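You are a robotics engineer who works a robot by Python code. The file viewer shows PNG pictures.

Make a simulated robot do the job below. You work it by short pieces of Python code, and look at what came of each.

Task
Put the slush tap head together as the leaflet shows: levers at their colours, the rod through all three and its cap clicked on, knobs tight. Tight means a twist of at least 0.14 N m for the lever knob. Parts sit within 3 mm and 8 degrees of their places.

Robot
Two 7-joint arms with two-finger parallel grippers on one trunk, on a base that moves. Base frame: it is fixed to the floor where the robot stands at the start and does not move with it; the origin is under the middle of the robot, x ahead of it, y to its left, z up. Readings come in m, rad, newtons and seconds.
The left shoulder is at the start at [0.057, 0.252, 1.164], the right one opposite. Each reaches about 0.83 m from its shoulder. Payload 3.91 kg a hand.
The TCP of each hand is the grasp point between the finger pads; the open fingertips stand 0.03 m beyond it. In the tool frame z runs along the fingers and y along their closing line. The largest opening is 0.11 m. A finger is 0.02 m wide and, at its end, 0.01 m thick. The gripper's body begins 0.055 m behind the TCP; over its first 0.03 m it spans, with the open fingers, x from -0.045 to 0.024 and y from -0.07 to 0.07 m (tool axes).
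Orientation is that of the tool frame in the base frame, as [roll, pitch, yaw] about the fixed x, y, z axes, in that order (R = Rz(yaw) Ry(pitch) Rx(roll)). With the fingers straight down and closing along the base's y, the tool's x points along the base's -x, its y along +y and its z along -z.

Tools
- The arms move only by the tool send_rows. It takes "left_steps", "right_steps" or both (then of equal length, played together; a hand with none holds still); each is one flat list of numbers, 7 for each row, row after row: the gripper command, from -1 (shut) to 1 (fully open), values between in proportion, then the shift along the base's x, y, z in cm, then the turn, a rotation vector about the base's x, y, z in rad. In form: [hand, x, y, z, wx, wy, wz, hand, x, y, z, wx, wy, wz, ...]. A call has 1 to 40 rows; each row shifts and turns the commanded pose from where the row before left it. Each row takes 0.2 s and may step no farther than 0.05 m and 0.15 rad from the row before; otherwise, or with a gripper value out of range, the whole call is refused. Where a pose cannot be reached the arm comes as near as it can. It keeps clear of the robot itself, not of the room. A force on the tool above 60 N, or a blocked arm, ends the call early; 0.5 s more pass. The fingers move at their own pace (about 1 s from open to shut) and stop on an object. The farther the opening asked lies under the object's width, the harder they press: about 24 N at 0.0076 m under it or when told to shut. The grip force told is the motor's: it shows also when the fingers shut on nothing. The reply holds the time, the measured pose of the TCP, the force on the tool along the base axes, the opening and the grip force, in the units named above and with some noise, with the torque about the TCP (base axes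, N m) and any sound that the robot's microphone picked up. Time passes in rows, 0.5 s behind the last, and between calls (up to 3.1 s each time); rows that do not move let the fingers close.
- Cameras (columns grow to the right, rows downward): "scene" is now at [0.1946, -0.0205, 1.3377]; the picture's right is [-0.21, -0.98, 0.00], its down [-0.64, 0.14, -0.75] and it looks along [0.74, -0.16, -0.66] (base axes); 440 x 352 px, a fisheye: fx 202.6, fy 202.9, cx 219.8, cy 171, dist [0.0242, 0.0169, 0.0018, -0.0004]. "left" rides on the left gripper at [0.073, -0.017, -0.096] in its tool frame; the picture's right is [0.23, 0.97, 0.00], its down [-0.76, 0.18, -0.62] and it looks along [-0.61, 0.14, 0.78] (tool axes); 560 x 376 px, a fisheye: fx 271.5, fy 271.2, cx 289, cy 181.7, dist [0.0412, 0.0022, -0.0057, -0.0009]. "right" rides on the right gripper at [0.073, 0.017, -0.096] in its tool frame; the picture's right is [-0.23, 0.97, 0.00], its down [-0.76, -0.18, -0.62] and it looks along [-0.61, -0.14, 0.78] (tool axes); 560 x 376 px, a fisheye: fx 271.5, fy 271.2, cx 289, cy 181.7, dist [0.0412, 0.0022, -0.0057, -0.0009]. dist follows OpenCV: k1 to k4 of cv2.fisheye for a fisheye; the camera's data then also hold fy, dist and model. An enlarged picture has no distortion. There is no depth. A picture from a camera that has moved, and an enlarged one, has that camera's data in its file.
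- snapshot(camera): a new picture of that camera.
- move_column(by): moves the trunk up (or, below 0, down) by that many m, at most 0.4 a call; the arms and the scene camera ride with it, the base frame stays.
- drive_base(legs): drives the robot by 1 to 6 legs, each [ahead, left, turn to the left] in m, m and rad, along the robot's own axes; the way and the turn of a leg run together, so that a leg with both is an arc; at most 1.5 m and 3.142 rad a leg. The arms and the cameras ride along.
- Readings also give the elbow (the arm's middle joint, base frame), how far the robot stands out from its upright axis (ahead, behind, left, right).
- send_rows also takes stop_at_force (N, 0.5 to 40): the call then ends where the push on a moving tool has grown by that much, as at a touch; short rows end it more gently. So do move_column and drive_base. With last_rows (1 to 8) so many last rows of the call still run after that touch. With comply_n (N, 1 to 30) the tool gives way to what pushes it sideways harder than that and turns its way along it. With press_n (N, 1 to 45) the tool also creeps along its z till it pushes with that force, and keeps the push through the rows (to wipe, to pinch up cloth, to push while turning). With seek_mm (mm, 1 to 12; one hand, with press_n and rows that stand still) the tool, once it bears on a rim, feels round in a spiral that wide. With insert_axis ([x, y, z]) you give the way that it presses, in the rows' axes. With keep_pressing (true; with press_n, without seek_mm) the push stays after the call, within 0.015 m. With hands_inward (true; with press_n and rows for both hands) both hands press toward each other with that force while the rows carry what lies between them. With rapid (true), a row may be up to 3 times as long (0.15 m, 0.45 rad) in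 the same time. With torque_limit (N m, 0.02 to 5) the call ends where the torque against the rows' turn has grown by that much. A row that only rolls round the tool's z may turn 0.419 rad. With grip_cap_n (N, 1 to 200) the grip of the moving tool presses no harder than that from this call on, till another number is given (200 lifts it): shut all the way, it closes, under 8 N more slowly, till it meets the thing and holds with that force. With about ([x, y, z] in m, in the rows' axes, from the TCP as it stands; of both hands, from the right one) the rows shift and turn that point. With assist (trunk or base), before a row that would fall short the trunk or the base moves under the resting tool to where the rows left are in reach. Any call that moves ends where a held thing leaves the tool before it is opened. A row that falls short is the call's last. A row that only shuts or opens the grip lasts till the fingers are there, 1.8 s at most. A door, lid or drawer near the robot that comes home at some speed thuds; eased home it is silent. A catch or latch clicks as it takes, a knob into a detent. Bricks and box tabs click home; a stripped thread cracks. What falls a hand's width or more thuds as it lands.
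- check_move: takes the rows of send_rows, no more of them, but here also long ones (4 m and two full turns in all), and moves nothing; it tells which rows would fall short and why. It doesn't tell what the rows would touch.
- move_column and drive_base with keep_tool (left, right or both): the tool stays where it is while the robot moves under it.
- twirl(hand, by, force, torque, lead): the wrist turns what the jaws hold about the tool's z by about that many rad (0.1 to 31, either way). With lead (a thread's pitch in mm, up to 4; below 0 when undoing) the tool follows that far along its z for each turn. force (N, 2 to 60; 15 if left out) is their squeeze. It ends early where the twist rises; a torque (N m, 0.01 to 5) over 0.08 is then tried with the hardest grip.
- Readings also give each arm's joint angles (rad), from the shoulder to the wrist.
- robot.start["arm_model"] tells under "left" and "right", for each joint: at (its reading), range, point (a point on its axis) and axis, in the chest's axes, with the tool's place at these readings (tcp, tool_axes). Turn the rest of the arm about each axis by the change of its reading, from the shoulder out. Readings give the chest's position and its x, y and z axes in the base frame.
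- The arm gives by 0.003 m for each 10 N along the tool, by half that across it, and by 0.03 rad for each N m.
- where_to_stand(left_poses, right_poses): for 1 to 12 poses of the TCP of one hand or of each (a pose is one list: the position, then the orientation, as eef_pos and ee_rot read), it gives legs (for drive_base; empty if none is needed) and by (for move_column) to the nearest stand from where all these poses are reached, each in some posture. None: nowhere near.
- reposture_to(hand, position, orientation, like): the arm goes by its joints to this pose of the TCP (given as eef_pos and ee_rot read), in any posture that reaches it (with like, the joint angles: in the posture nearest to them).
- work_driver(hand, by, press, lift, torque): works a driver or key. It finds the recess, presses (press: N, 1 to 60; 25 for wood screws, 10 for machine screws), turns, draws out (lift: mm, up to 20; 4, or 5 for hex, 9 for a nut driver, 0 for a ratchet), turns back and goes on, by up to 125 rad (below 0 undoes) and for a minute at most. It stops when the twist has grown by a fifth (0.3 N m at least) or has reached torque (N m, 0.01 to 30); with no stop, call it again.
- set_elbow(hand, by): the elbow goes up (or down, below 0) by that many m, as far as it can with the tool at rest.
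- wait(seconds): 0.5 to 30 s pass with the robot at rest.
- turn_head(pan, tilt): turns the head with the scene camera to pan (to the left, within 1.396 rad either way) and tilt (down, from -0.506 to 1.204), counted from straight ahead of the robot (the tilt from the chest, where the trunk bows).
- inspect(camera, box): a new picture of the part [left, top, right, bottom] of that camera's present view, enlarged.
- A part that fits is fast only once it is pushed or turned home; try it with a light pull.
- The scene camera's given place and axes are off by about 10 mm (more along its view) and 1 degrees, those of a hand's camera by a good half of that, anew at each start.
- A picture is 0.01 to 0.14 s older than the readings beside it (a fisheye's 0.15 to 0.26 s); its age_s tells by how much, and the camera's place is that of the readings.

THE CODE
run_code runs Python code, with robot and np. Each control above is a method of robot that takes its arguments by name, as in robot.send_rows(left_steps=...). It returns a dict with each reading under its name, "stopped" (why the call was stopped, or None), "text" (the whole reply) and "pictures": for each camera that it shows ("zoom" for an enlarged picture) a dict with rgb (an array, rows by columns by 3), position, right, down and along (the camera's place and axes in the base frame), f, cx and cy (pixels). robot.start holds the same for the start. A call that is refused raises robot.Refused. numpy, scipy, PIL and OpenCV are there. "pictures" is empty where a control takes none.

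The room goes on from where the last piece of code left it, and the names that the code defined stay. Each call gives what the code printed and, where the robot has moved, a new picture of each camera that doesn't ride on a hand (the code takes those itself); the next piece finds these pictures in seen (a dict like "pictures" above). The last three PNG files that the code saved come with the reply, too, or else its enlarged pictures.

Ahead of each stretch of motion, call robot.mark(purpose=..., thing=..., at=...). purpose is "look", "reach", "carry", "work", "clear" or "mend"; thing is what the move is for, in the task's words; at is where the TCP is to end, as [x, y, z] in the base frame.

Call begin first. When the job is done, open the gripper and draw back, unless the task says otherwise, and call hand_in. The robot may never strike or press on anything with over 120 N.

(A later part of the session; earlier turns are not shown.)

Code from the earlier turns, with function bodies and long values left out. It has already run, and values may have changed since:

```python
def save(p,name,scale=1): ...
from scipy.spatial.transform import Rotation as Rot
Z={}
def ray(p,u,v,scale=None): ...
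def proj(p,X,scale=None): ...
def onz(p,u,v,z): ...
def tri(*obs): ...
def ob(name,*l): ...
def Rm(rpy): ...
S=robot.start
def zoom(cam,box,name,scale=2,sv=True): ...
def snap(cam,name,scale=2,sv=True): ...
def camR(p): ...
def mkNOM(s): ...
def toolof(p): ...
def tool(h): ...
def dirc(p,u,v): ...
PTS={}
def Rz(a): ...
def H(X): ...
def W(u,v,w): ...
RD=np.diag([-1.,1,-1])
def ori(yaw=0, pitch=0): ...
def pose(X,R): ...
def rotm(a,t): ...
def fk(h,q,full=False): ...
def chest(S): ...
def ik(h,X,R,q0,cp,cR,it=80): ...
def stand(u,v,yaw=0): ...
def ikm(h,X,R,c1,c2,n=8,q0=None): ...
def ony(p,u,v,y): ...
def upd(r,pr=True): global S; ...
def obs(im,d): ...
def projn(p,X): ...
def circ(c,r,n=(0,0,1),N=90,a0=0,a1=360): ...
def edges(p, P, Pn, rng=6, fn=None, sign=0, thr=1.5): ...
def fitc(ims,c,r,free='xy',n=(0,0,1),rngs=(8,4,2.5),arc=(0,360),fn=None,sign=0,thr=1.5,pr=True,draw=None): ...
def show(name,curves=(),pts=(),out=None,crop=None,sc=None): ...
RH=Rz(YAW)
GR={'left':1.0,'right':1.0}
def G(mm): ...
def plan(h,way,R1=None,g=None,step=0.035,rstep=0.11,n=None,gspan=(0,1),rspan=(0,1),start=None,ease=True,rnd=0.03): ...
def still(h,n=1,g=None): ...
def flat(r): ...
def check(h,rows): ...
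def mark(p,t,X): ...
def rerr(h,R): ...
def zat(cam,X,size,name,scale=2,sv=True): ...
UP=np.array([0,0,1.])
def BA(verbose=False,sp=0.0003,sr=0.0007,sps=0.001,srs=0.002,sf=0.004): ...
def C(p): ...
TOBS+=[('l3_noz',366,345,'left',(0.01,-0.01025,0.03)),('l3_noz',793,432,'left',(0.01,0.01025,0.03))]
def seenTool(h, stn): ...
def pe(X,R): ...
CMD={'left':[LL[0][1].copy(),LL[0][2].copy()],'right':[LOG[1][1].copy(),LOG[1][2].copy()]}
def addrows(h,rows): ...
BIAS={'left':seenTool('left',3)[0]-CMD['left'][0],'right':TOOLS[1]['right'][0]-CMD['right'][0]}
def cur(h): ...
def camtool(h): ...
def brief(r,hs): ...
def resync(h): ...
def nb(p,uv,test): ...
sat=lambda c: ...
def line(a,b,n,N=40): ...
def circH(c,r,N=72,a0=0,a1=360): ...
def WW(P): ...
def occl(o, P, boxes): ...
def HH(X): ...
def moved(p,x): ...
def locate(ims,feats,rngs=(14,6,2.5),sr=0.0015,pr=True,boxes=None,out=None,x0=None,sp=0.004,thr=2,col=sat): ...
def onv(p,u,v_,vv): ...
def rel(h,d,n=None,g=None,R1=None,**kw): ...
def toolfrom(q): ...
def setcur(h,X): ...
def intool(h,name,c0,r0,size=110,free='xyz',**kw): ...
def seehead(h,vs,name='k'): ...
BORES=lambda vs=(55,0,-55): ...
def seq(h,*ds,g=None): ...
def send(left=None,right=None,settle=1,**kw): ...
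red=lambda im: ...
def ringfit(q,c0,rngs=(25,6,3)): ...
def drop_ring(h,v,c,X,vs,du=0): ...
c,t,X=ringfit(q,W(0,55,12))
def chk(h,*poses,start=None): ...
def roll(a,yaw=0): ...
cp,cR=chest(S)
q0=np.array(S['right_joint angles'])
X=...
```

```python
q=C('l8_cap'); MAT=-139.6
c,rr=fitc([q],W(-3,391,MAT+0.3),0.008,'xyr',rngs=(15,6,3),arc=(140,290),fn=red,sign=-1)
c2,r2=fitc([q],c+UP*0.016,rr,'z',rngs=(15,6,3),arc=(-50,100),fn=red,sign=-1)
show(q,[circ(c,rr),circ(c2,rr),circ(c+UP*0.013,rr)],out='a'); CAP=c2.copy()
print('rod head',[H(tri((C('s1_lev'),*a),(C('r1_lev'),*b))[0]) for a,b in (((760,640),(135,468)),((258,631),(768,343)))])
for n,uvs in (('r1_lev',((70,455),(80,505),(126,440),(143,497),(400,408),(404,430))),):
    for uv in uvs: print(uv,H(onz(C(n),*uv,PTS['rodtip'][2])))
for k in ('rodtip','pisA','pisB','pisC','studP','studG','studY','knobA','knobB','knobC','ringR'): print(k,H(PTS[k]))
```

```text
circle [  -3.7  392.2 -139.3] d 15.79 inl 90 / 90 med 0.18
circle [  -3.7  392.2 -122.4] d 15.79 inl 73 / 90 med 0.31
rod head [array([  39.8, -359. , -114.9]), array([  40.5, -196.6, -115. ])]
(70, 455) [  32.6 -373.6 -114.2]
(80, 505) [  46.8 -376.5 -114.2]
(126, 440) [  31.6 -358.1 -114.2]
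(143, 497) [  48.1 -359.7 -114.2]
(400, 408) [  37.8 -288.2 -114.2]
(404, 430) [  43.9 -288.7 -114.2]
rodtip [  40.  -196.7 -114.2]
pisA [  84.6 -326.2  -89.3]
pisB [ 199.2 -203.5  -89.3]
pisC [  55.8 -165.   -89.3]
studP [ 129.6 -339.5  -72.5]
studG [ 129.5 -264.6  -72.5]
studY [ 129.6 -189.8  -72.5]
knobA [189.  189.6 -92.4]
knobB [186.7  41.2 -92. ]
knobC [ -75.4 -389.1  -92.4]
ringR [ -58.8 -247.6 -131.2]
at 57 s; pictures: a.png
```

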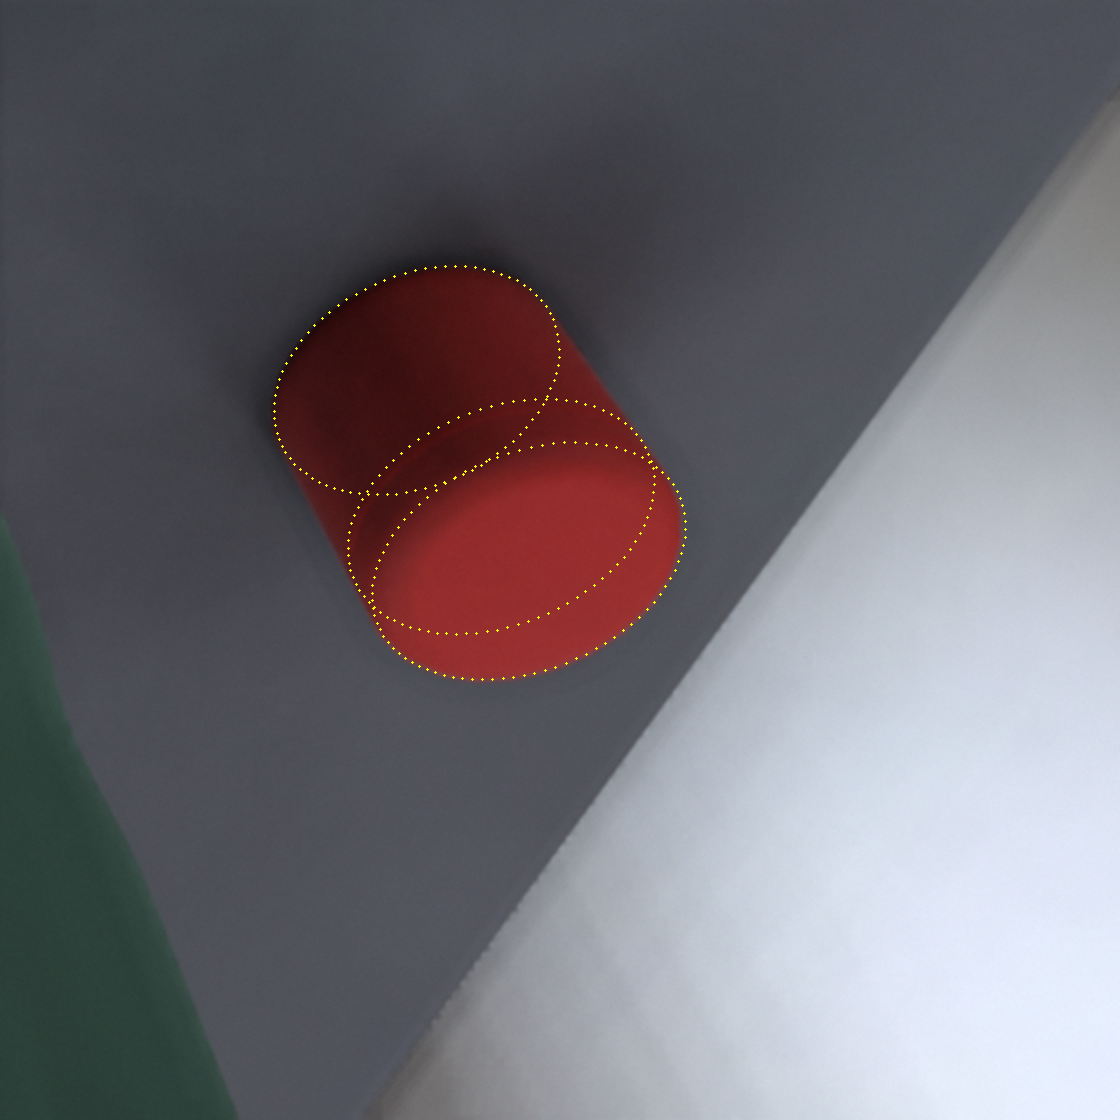

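```python
tgt=W(-4.6,391.5,-105.6)
mark('reach','red rod cap',tgt)
rows=plan('left',[W(0,55,58),W(0,150,58),tgt+UP*0.06,tgt],None,G(32),rnd=0.04,step=0.04)
r=send(left=rows,settle=3)
zat('left',CAP,110,'l9'); q=C('l9')
c,rr=fitc([q],CAP-UP*0.0169,0.0079,'xy',rngs=(25,6,3),arc=(110,260),fn=red,sign=-1)
c2,r2=fitc([q],c+UP*0.0169,rr,'xy',rngs=(15,6,3),arc=(-70,80),fn=red,sign=-1)
X,R=toolfrom(q); print('in tool',R.T@(c-X)*1000,R.T@(c2-X)*1000)
show(q,[circ(c,rr),circ(c2,rr)],out='l9')
```

```text
left aim [  -4.6  391.5 -105.6] cam [  -5.1  390.6 -104.7] read [  -5.2  391.1 -104. ] rot err [-2.1  2.6 -3.2] 
  F [ 0.6 -0.2  0. ] M [0. 0. 0.] w 0.032 gf 0.1 q [2.075, 1.299, -1.888, 2.089, -1.656, 1.363, -2.354]
t 60.4 stopped None ['left_mean force: [-0.08, -0.1, -0.34]', 'right_mean force: [0.02, -0.09, -0.32]', "left joints allow a turn about the tool's z of: [0.524, -5.236]"] chest [0.2537, -0.2121, 1.1769]
circle [  -4.2  390.9 -139.3] d 15.8 inl 87 / 90 med 0.18
circle [  -4.1  390.9 -122.4] d 15.8 inl 80 / 90 med 0.25
in tool [-1.0168  0.4365 34.6091] [-1.0632  0.3909 17.709 ]
at 60 s; pictures: scene, l9.png
```

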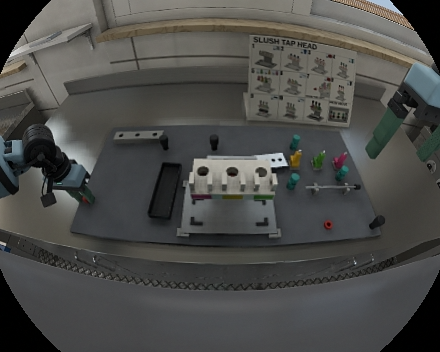

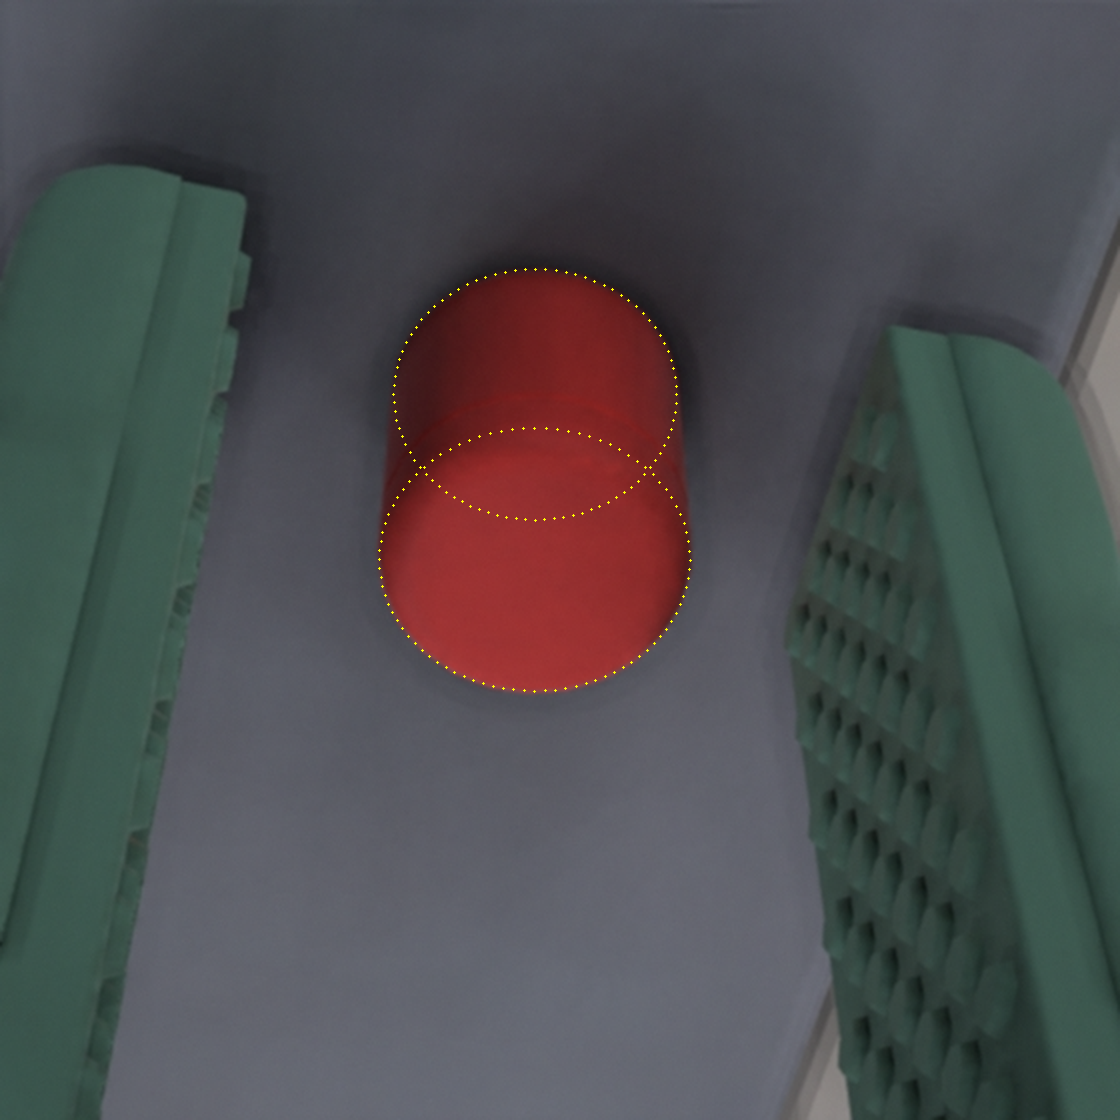

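```python
r=send(left=still('left',1,-1),settle=0)
zat('left',CAP,110,'l9',sv=False); q=C('l9')
c,rr=fitc([q],c,0.0079,'xy',rngs=(10,6,3),arc=(130,250),fn=red,sign=-1)
c2,r2=fitc([q],c+UP*0.0169,rr,'xy',rngs=(10,6,3),arc=(-50,60),fn=red,sign=-1)
X,R=toolfrom(q); CAPT=R.T@(c-X); print('in tool',R.T@(c-X)*1000,R.T@(c2-X)*1000)
assert r['left_grip_width']>0.012
X0=cur('left')[0]; tgt=W(45,220,55)
rows=plan('left',[X0+UP*0.08,tgt],roll(-90),rspan=(0.2,1),rstep=0.125,rnd=0.05); check('left',rows); print(len(rows))
mark('carry','red rod cap',tgt)
r=send(left=rows,settle=1)
mark('reach','red seal ring',W(-59,-247,-10))
r=upd(robot.reposture_to(hand='right',position=[float(a) for a in W(-59,-247,-10)],orientation=[float(a) for a in Rot.from_matrix(ori()).as_euler('xyz')],like=[2.17,1.16,-1.67,2.39,1.68,-1.57,1.23]))
CMD['right']=[W(-59,-247,-10),ori()]; BIAS['right']=np.zeros(3); brief(r,['right'])
snap('left','a'); snap('right','b')
```

```text
left aim [  -4.6  391.5 -105.6] cam [  -5.2  390.7 -104.7] read [  -5.2  391.2 -104. ] rot err [-2.2  2.5 -3.2] 
  F [ 0.2  0.4 -0.3] M [-0.01 -0.01  0.02] w 0.0148 gf 23.8 q [2.075, 1.299, -1.888, 2.089, -1.656, 1.363, -2.354]
t 61.0 stopped None ['left_mean force: [-0.22, 0.06, 0.16]', 'right_mean force: [-0.17, 0.07, -0.22]', "left joints allow a turn about the tool's z of: [0.524, -5.236]"] chest [0.2537, -0.212, 1.1769]
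circle [  -4.2  390.5 -139.3] d 15.8 inl 83 / 88 med 0.15
circle [  -4.1  390.5 -122.4] d 15.8 inl 83 / 90 med 0.27
in tool [-1.1044 -0.091  34.6215] [-1.1154 -0.1229 17.7215]
every row is in reach
18
left aim [ 45. 220.  55.] cam [ 44.3 221.7  58.3] read [ 45.4 221.2  56.5] rot err [-3.2 -0.2 -1.3] 
  F [ 0.2 -0.3 -0.5] M [ 0.02 -0.    0.  ] w 0.0148 gf 24.5 q [1.121, 1.091, -0.754, 1.857, -0.41, 0.991, -3.011]
t 65.2 stopped None ["left joints allow a turn about the tool's z of: [0.524, -6.283]"] chest [0.2555, -0.212, 1.1759]
time_s: 69.9
left_eef_pos: [0.6476, 0.0303, 1.0763]
left_ee_rot: [-1.569, 0.0, -3.043]
left_contact_force: [0.6, 0.4, 0.5]
left_moment: [-0.02, -0.01, -0.01]
left_grip_width: 0.0148
left_finger_force: 24.1
left_joint angles: [1.121, 1.091, -0.757, 1.855, -0.41, 0.991, -3.012]
left_elbow: [0.342, 0.3405, 1.053]
right_eef_pos: [0.5911, -0.4447, 1.0091]
right_ee_rot: [-3.141, -0.001, -3.043]
right_contact_force: [-0.3, 0.3, 0.2]
right_moment: [0.01, -0.02, -0.01]
right_grip_width: 0.11
right_finger_force: 0.0
right_joint angles: [2.07, 1.161, -1.553, 2.384, 1.669, -1.613, 1.23]
right_elbow: [0.4896, -0.7358, 1.1823]
trunk travel left (down, up): [-0.428, 0.087]
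robot x, y, heading: [0.218, -0.2153, 0.103]
stands out: [0.5, 0.28, 0.616, 0.607]
chest position: [0.2548, -0.2113, 1.176]
chest axes: [[0.912, 0.095, -0.399], [-0.1037, 0.9946, -0.0001], [0.3968, 0.0414, 0.917]]
head pan, tilt: [0.0, 0.918]
right aim [ -59. -247.  -10.] cam [ -59.7 -247.4   -9.9] read [ -57.8 -246.2  -10.7] rot err [-0.2  0.8 -0.7] 
  F [-0.3  0.3  0.2] M [ 0.01 -0.02 -0.01] w 0.11 gf 0.0 q [2.07, 1.161, -1.553, 2.384, 1.669, -1.613, 1.23]
t 69.9 stopped None [] chest [0.2548, -0.2113, 1.176]
at 70 s; pictures: scene, a.png, b.png
```

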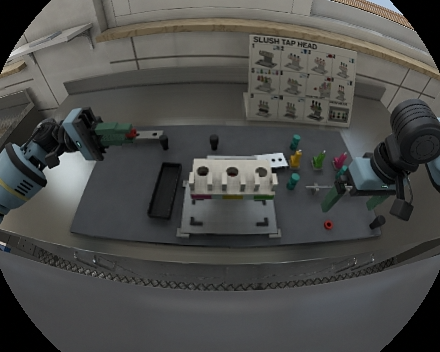

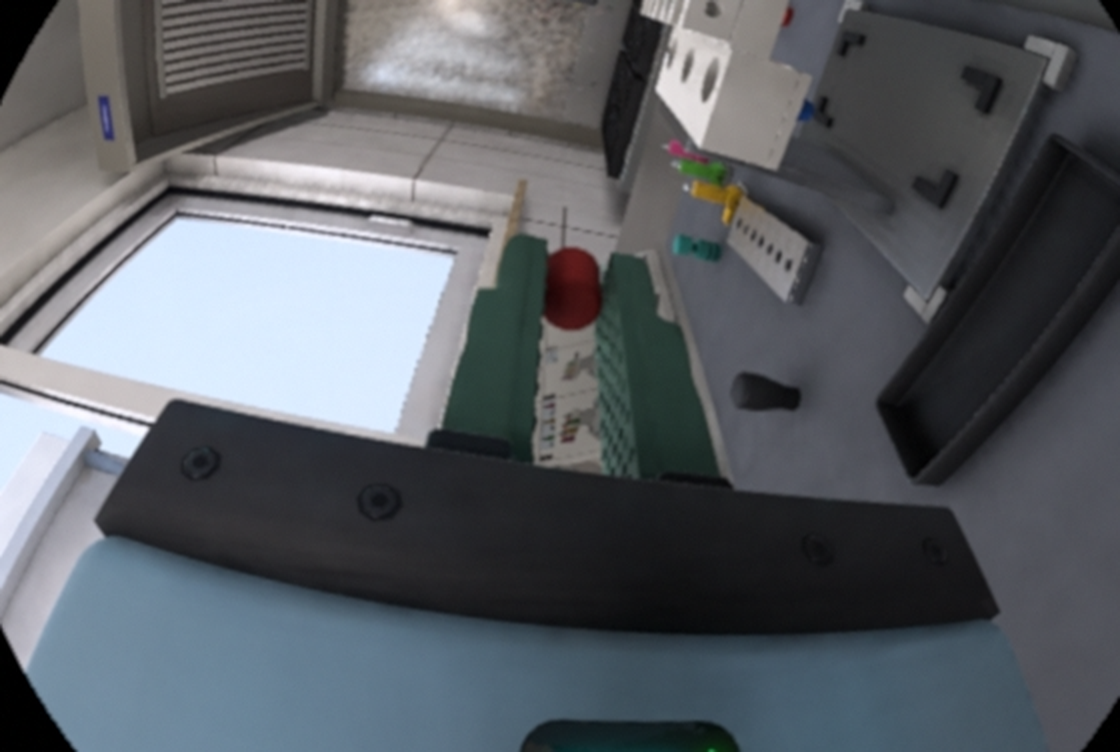

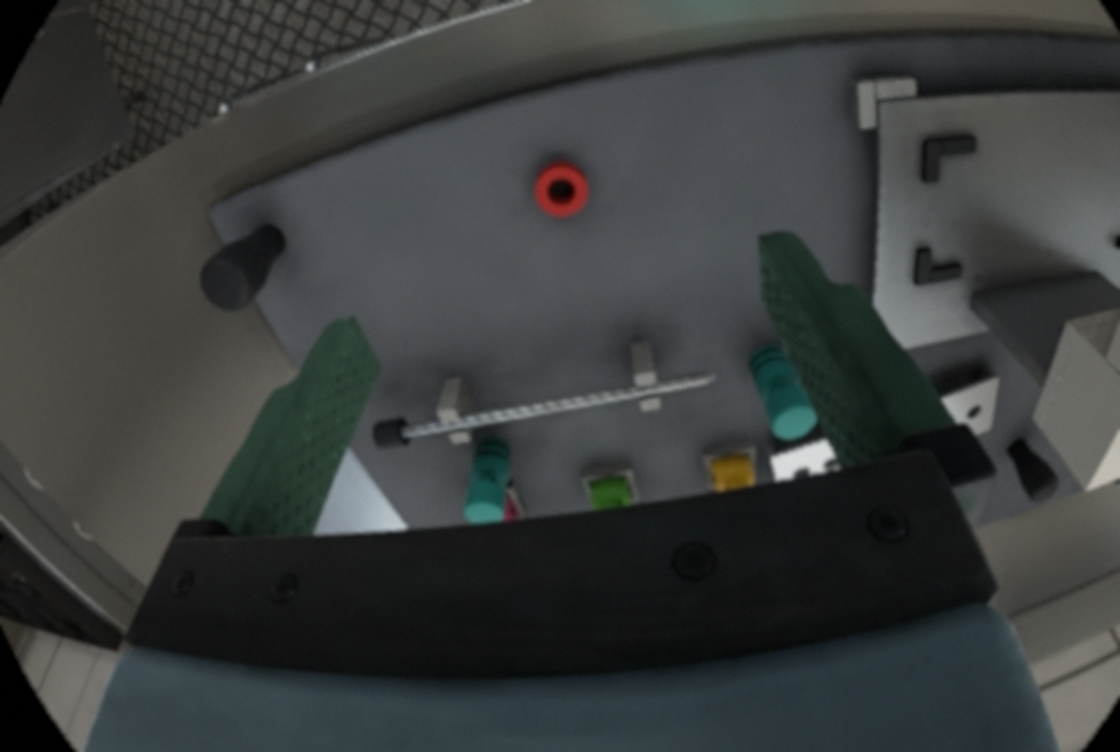

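```python
zat('right',PTS['ringR'],90,'r2_ring',sv=False); c,t,X=ringfit(C('r2_ring'),PTS['ringR'])
zoom('right',[170,150,420,275],'r2_rod'); zoom('right',[400,20,560,180],'r2_plate')
tgt=W(-58.5,-247.3,-104.5)
mark('reach','red seal ring',tgt)
r=send(right=plan('right',[tgt],ori(),G(38),gspan=(0,0.7),step=0.025),settle=3)
zat('right',PTS['ringR'],110,'r3'); c,t,X=ringfit(C('r3'),PTS['ringR'])
```

```text
ring [ -58.65 -248.73 -132.01] med 0.21 in tool [ -1.17  -1.27 122.11] tool [ -59.7 -247.4   -9.9] [-0.2  0.8 -0.7]
right aim [ -58.5 -247.3 -104.5] cam [ -60.  -247.7 -105.3] read [ -60.  -248.  -105.5] rot err [1.  0.2 0.4] 
  F [0.6 0.6 0.7] M [-0.03 -0.01 -0.02] w 0.038 gf 0.0 q [1.923, 1.157, -1.721, 2.379, 1.398, -1.443, 1.239]
t 71.7 stopped None ['left_mean force: [0.44, 0.13, -0.08]', 'right_mean force: [-0.03, -0.03, 0.49]', "right joints allow a turn about the tool's z of: [1.745, -4.189]"] chest [0.2552, -0.2134, 1.1726]
ring [ -59.2  -247.61 -131.02] med 0.15 in tool [-0.78  0.06 25.75] tool [ -60.  -247.7 -105.3] [1.  0.2 0.4]
at 72 s; pictures: scene, r2_rod.png, r2_plate.png, r3.png
```

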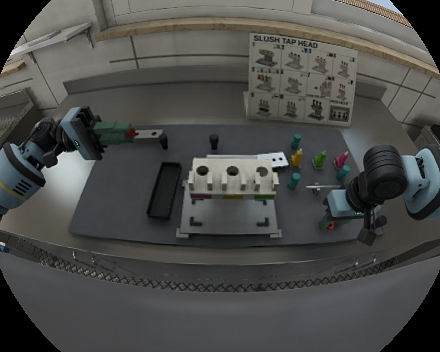

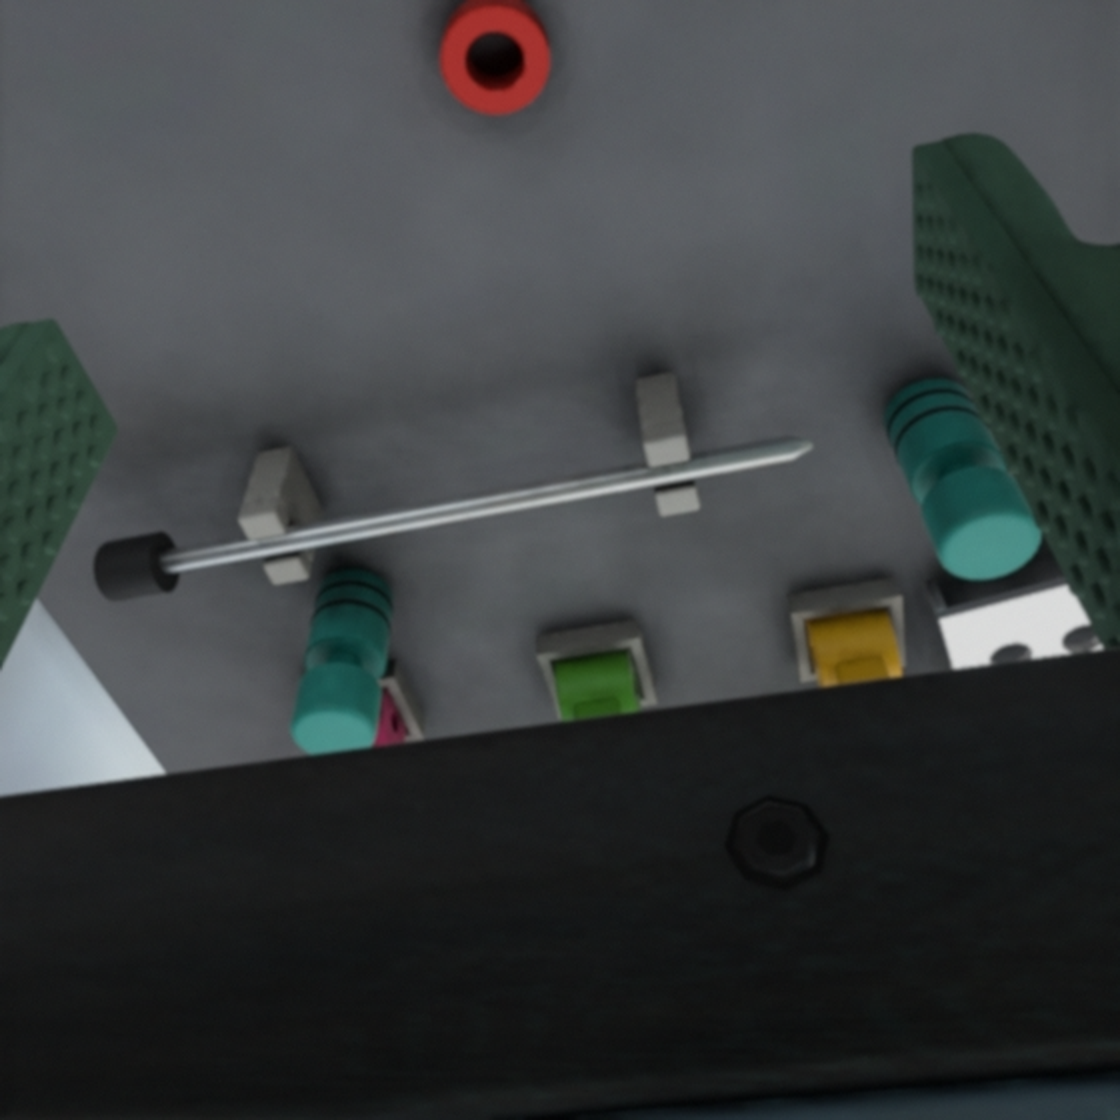

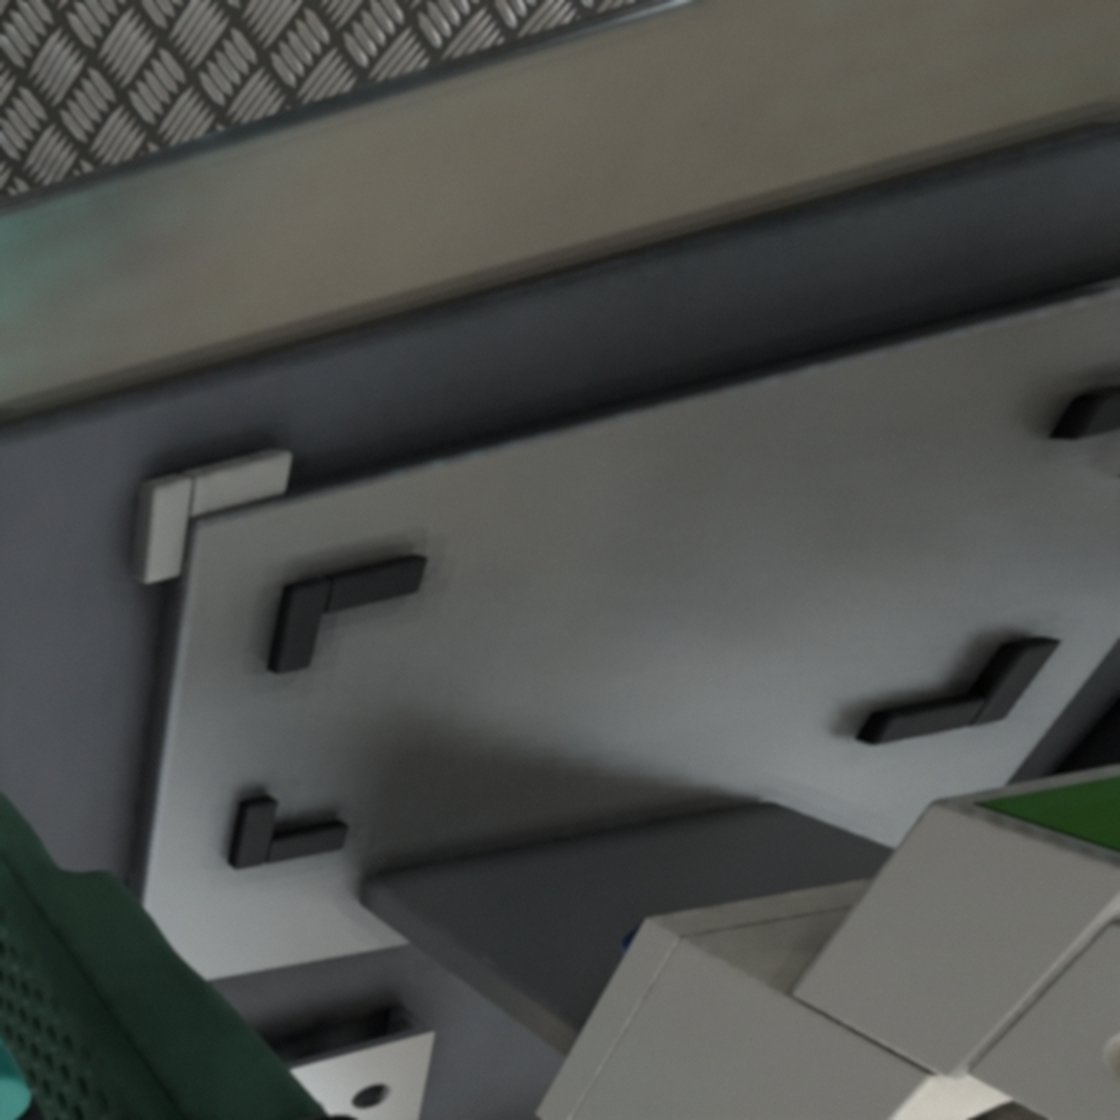

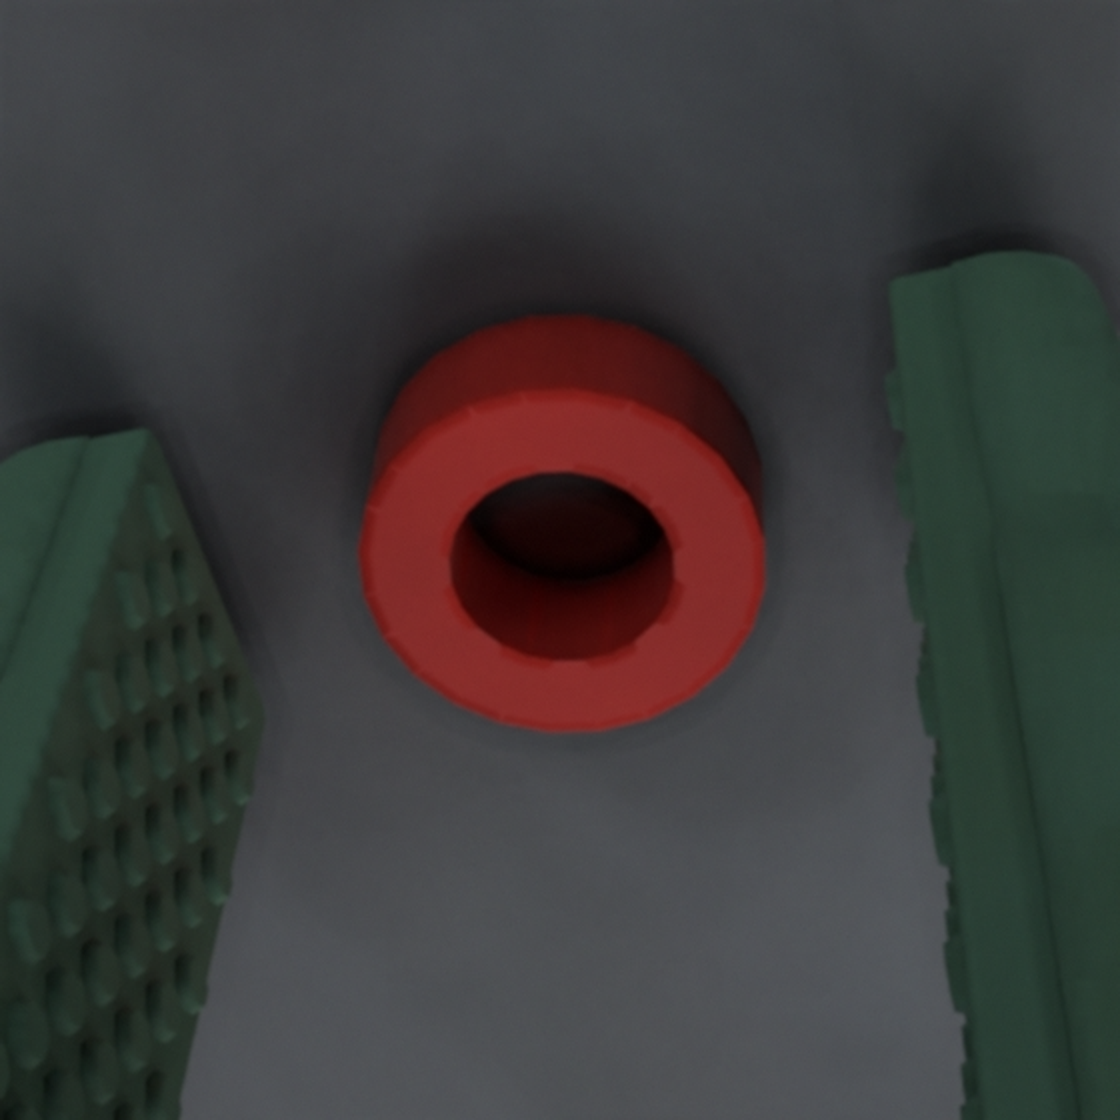

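```python
q=C('r3'); X,R=toolfrom(q)
for uv,pt in (((148,428),(0.00986,-0.02004,0.03)),((267,713),(-0.00986,-0.02004,0.03)),((890,281),(0.00986,0.02004,0.03))): print(uv,proj(q,X+R@np.array(pt)))
TOBS+=[('r3',148,428,'right',(0.01,-0.019,0.03)),('r3',267,713,'right',(-0.01,-0.019,0.03)),('r3',890,281,'right',(0.01,0.019,0.03))]
r=send(right=still('right',1,-1),settle=0)
zat('right',PTS['ringR'],110,'r3b',sv=False); c,t,X=ringfit(C('r3b'),PTS['ringR'])
assert r['right_grip_width']>0.018 and 23<t[2]<28
X0=cur('right')[0]
tgt=W(t[0]+1,-55-t[1],t[2]+8+6)
mark('carry','red seal ring',tgt)
r=send(right=plan('right',[X0+UP*0.06,W(0,-135,64),W(0,-55,66),tgt],None,rnd=0.04,step=0.04),settle=3)
qs,x=seehead('right',(0,55))
zat('right',W(0,-55,5),110,'l6'); q=moved(C('l6'),x)
c,t,X=ringfit(q,W(0,-55,12))
show(q,[circ(W(0,-55,0),0.01165),circ(c,0.006),circ(c,0.0108),circ(c-UP*0.008,0.0108)],out='l6')
```

```text
(148, 428) [150.006  429.3008]
(267, 713) [266.6646 720.5331]
(890, 281) [892.4517 281.4364]
right aim [ -58.5 -247.3 -104.5] cam [ -60.  -247.7 -105.2] read [ -60.  -248.  -105.4] rot err [1.  0.1 0.3] 
  F [-0.  -0.1  0. ] M [-0.03  0.02 -0.02] w 0.0192 gf 23.9 q [1.923, 1.157, -1.721, 2.379, 1.398, -1.443, 1.239]
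t 72.5 stopped None ['left_mean force: [0.01, 0.07, -0.26]', 'right_mean force: [-0.04, 0.43, 0.26]', "right joints allow a turn about the tool's z of: [1.745, -4.189]"] chest [0.2552, -0.2134, 1.1726]
ring [ -59.22 -247.78 -130.87] med 0.16 in tool [-0.76 -0.11 25.7 ] tool [ -60.  -247.7 -105.2] [1.  0.1 0.3]
right aim [  0.2 -54.9  39.7] cam [  0.4 -55.6  37.8] read [ -0.7 -56.4  38.7] rot err [-1.   0.2  0.6] 
  F [ 0.2  0.2 -0.5] M [ 0.04 -0.02 -0.01] w 0.019 gf 24.2 q [2.199, 0.485, -1.536, 1.986, 1.791, -1.614, 1.515]
t 75.2 stopped None ['left_mean force: [-0.29, 0.08, 0.01]', 'right_mean force: [0.12, -0.04, -0.66]', "right joints allow a turn about the tool's z of: [1.571, -4.538]"] chest [0.2553, -0.2133, 1.1723]
locate shift [ 0.15 -0.81 -0.64] rot [ 1.1  0.2 -1.7] inl 69 / 101 med 0.36
ring [  1.73 -56.72  10.59] med 0.19 in tool [-1.26 -0.28 26.46] tool [  0.5 -56.4  37.1] [ 0.1  0.4 -1.2]
at 75 s; pictures: scene, l6.png
```

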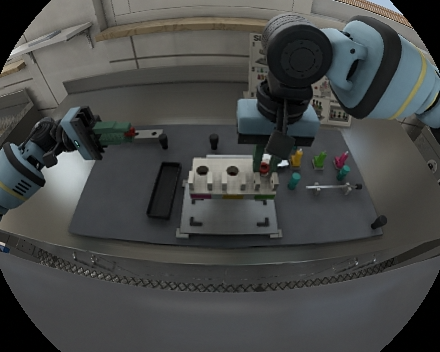

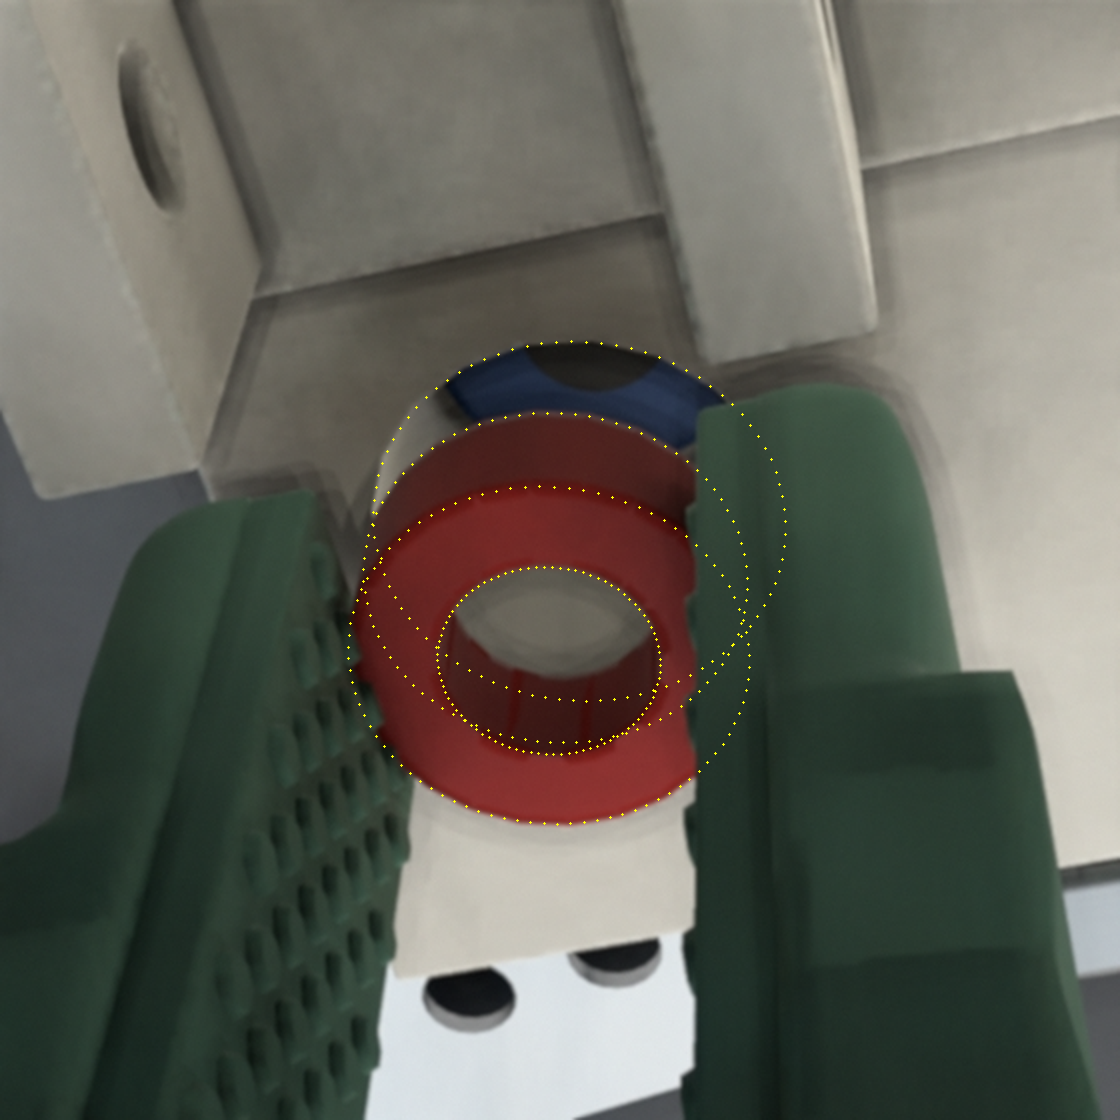

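```python
drop_ring('right',-55,c,X,(0,55),0.25)
```

```text
right aim [ -1.  -54.7  30.8] cam [ -1.2 -53.3  32.8] read [ -1.2 -53.1  34.3] rot err [ 0.8 -0.7  0.8] 
  F [-0.9 -0.  -1. ] M [ 0.01 -0.02  0.01] w 0.019 gf 23.7 q [2.19, 0.476, -1.541, 1.99, 1.78, -1.607, 1.524]
t 76.6 stopped None ['left_mean force: [0.33, 0.52, 0.09]', 'right_mean force: [0.17, 0.0, 0.17]', "right joints allow a turn about the tool's z of: [1.92, -4.538]"] chest [0.2553, -0.2134, 1.1723]
locate shift [ 0.26 -0.19 -1.35] rot [ 0.8  0.3 -1. ] inl 72 / 104 med 0.36
ring [  0.2  -53.74   5.08] med 0.18 in tool [-1.18 -0.24 26.32] tool [ -1.  -53.5  31.4] [ 1.7 -0.4 -0.2]
at 77 s; pictures: scene, l6.png
```

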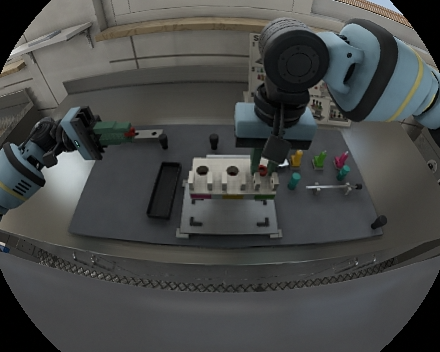

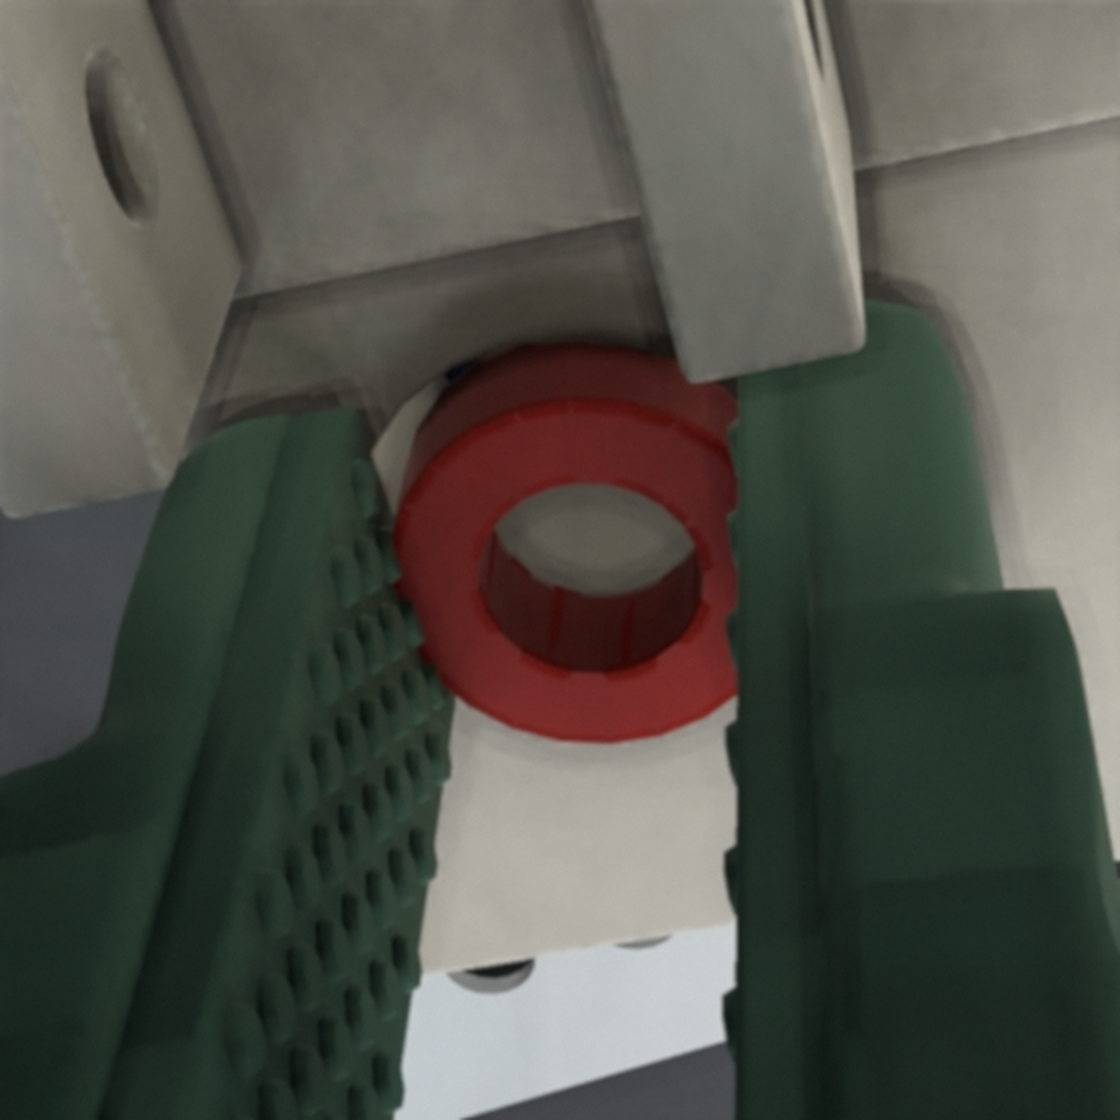

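```python
mark('clear','red seal ring',W(-1,-55,31))
r=send(right=np.vstack([seq('right',(0,-1.1,-0.3),(0,0,0)),still('right',1,G(32))]),settle=2)
qs,x=seehead('right',(0,55))
zat('right',W(0,-55,0),110,'l6'); q=moved(C('l6'),x); X,R=toolfrom(q); print(pe(X,R))
c1,_=fitc([q],W(0,-55,-19),0.0108,'z',rngs=(15,6,3),arc=(-40,45),fn=red,sign=-1)
c2,_=fitc([q],c1,0.006,'xy',rngs=(8,4,3),arc=(-60,60),fn=red,sign=1)
show(q,[circ(c1,0.0108),circ(c2,0.006)],out='l6')
zat('right',W(70,-230,-110),200,'r4_pis')
```

```text
right aim [ -1.  -54.6  31.1] cam [ -1.4 -53.2  32.1] read [ -0.3 -54.   33. ] rot err [ 0.8 -0.6 -0.3] 
  F [ 0.5 -0.1 -0.5] M [ 0.01 -0.06 -0.04] w 0.0324 gf 0.1 q [2.189, 0.48, -1.541, 1.991, 1.78, -1.607, 1.524]
t 77.9 stopped None ['left_mean force: [0.18, 0.37, 0.02]', 'right_mean force: [0.16, 0.36, -0.01]', "right joints allow a turn about the tool's z of: [1.92, -4.538]"] chest [0.2553, -0.2133, 1.1723]
locate shift [ 0.39 -1.32 -0.53] rot [ 0.8  0.3 -0.9] inl 79 / 103 med 0.36
[ -1.1 -54.5  31.5] [ 1.6 -0.3 -1.2]
circle [ -0.  -55.  -19.1] d 21.6 inl 84 / 90 med 0.3
circle [ -0.4 -54.9 -19.1] d 12.0 inl 58 / 64 med 0.15
at 78 s; pictures: scene, l6.png, r4_pis.png
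```

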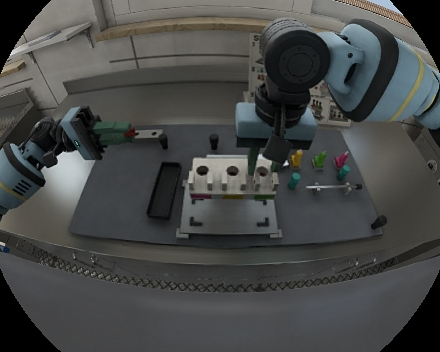

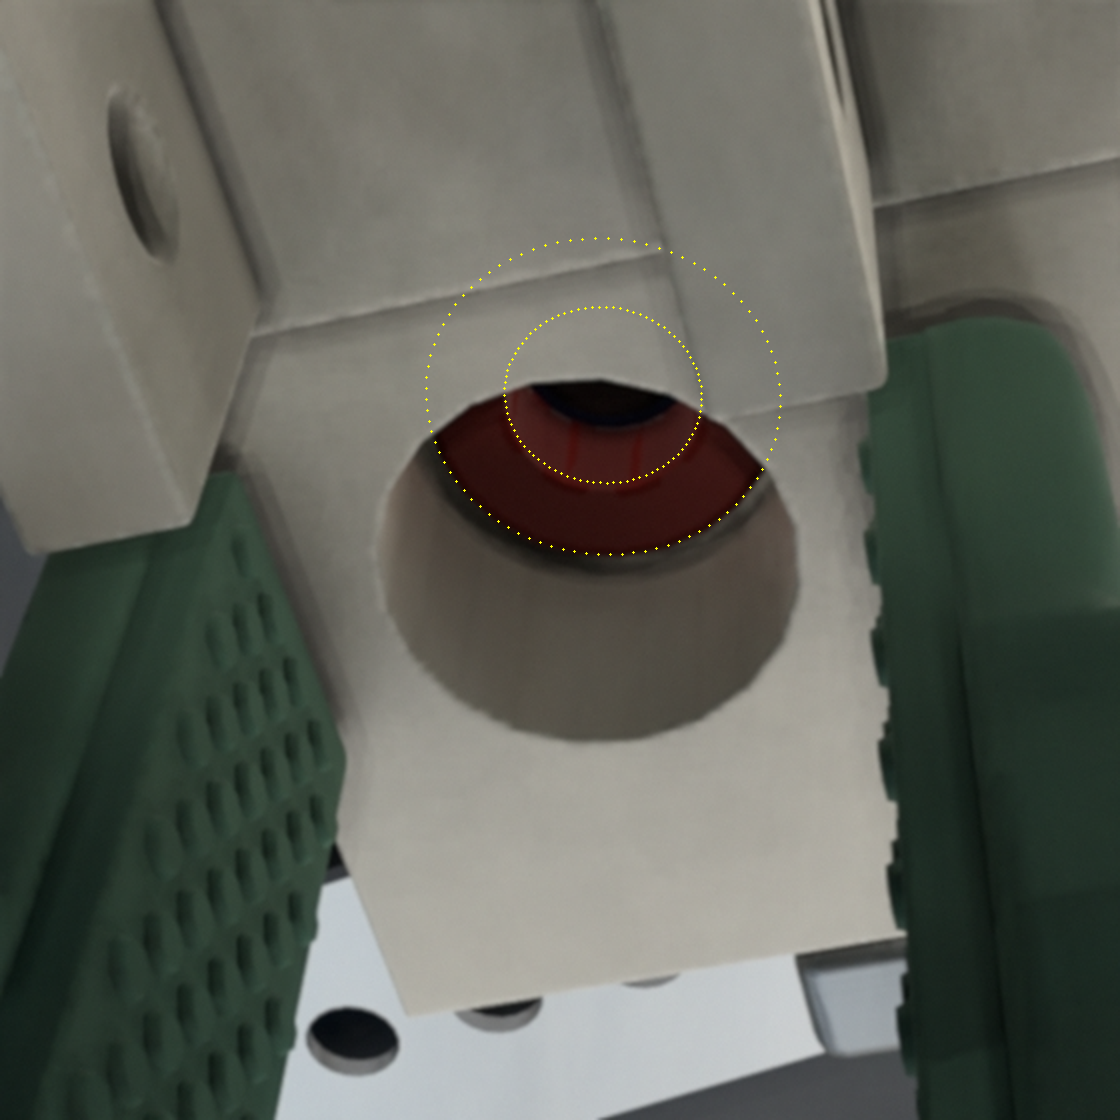

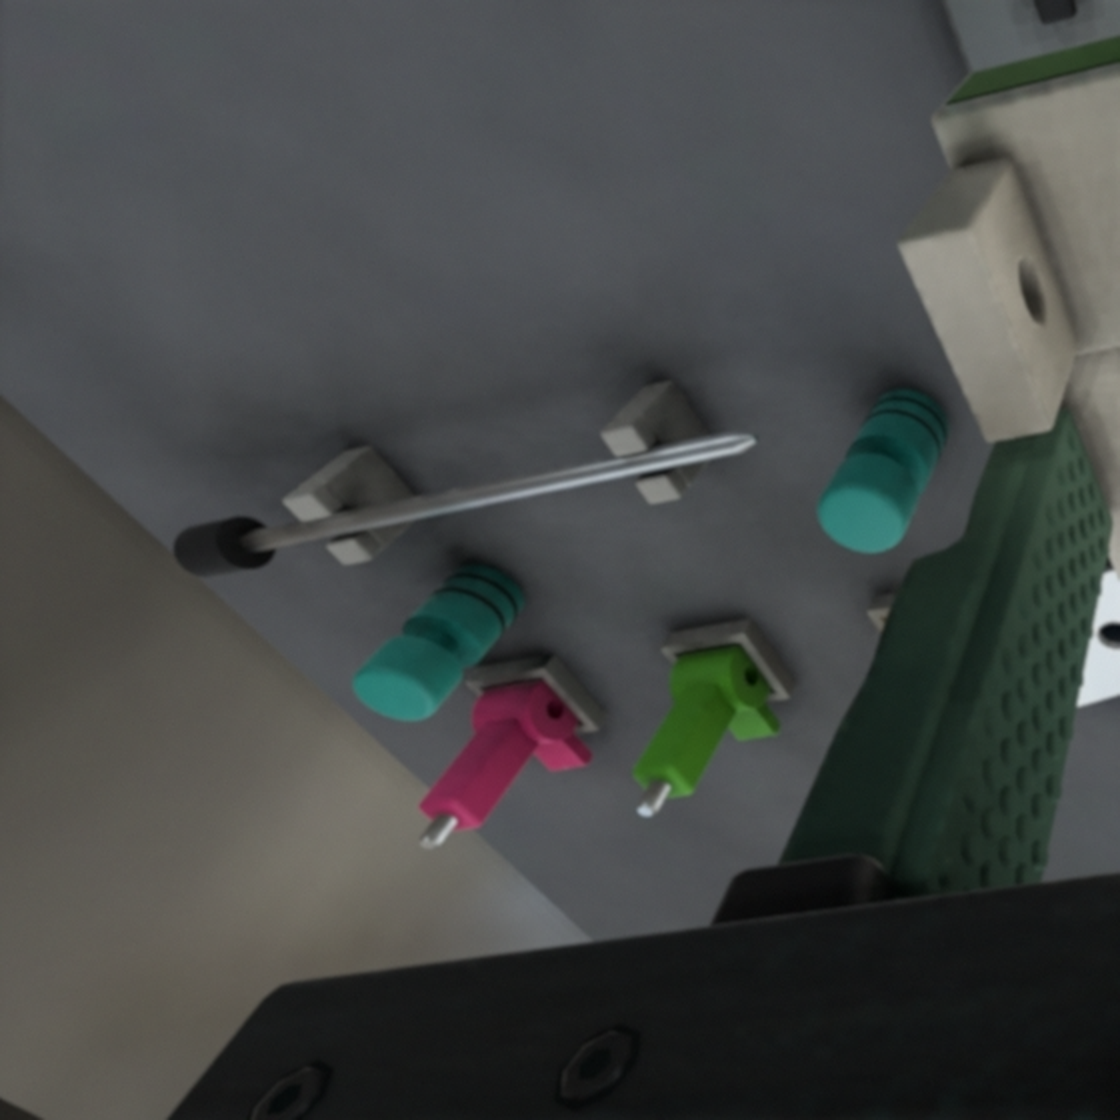

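```python
X,R=camtool('right')
zoom('scene',[215,60,335,190],'s5'); zoom('left',[150,0,380,120],'l10')
def box(lo,hi):
    P=[]
    for a in range(3):
        for i in (0,1):
            for j in (0,1):
                p=np.zeros((30,3)); o=[k for k in range(3) if k!=a]
                p[:,a]=np.linspace(lo[a],hi[a],30); p[:,o[0]]=(lo,hi)[i][o[0]]; p[:,o[1]]=(lo,hi)[j][o[1]]; P.append(p)
    return np.vstack(P)
Bx=X+box((-0.045,-0.07,-0.085),(0.024,0.07,-0.055))@R.T
show('s5',[Bx],[Z['l6']['position']]); show('l10',[Bx],[Z['l6']['position']])
```

```text
at 78 s; pictures: s5.png, l10.png
```

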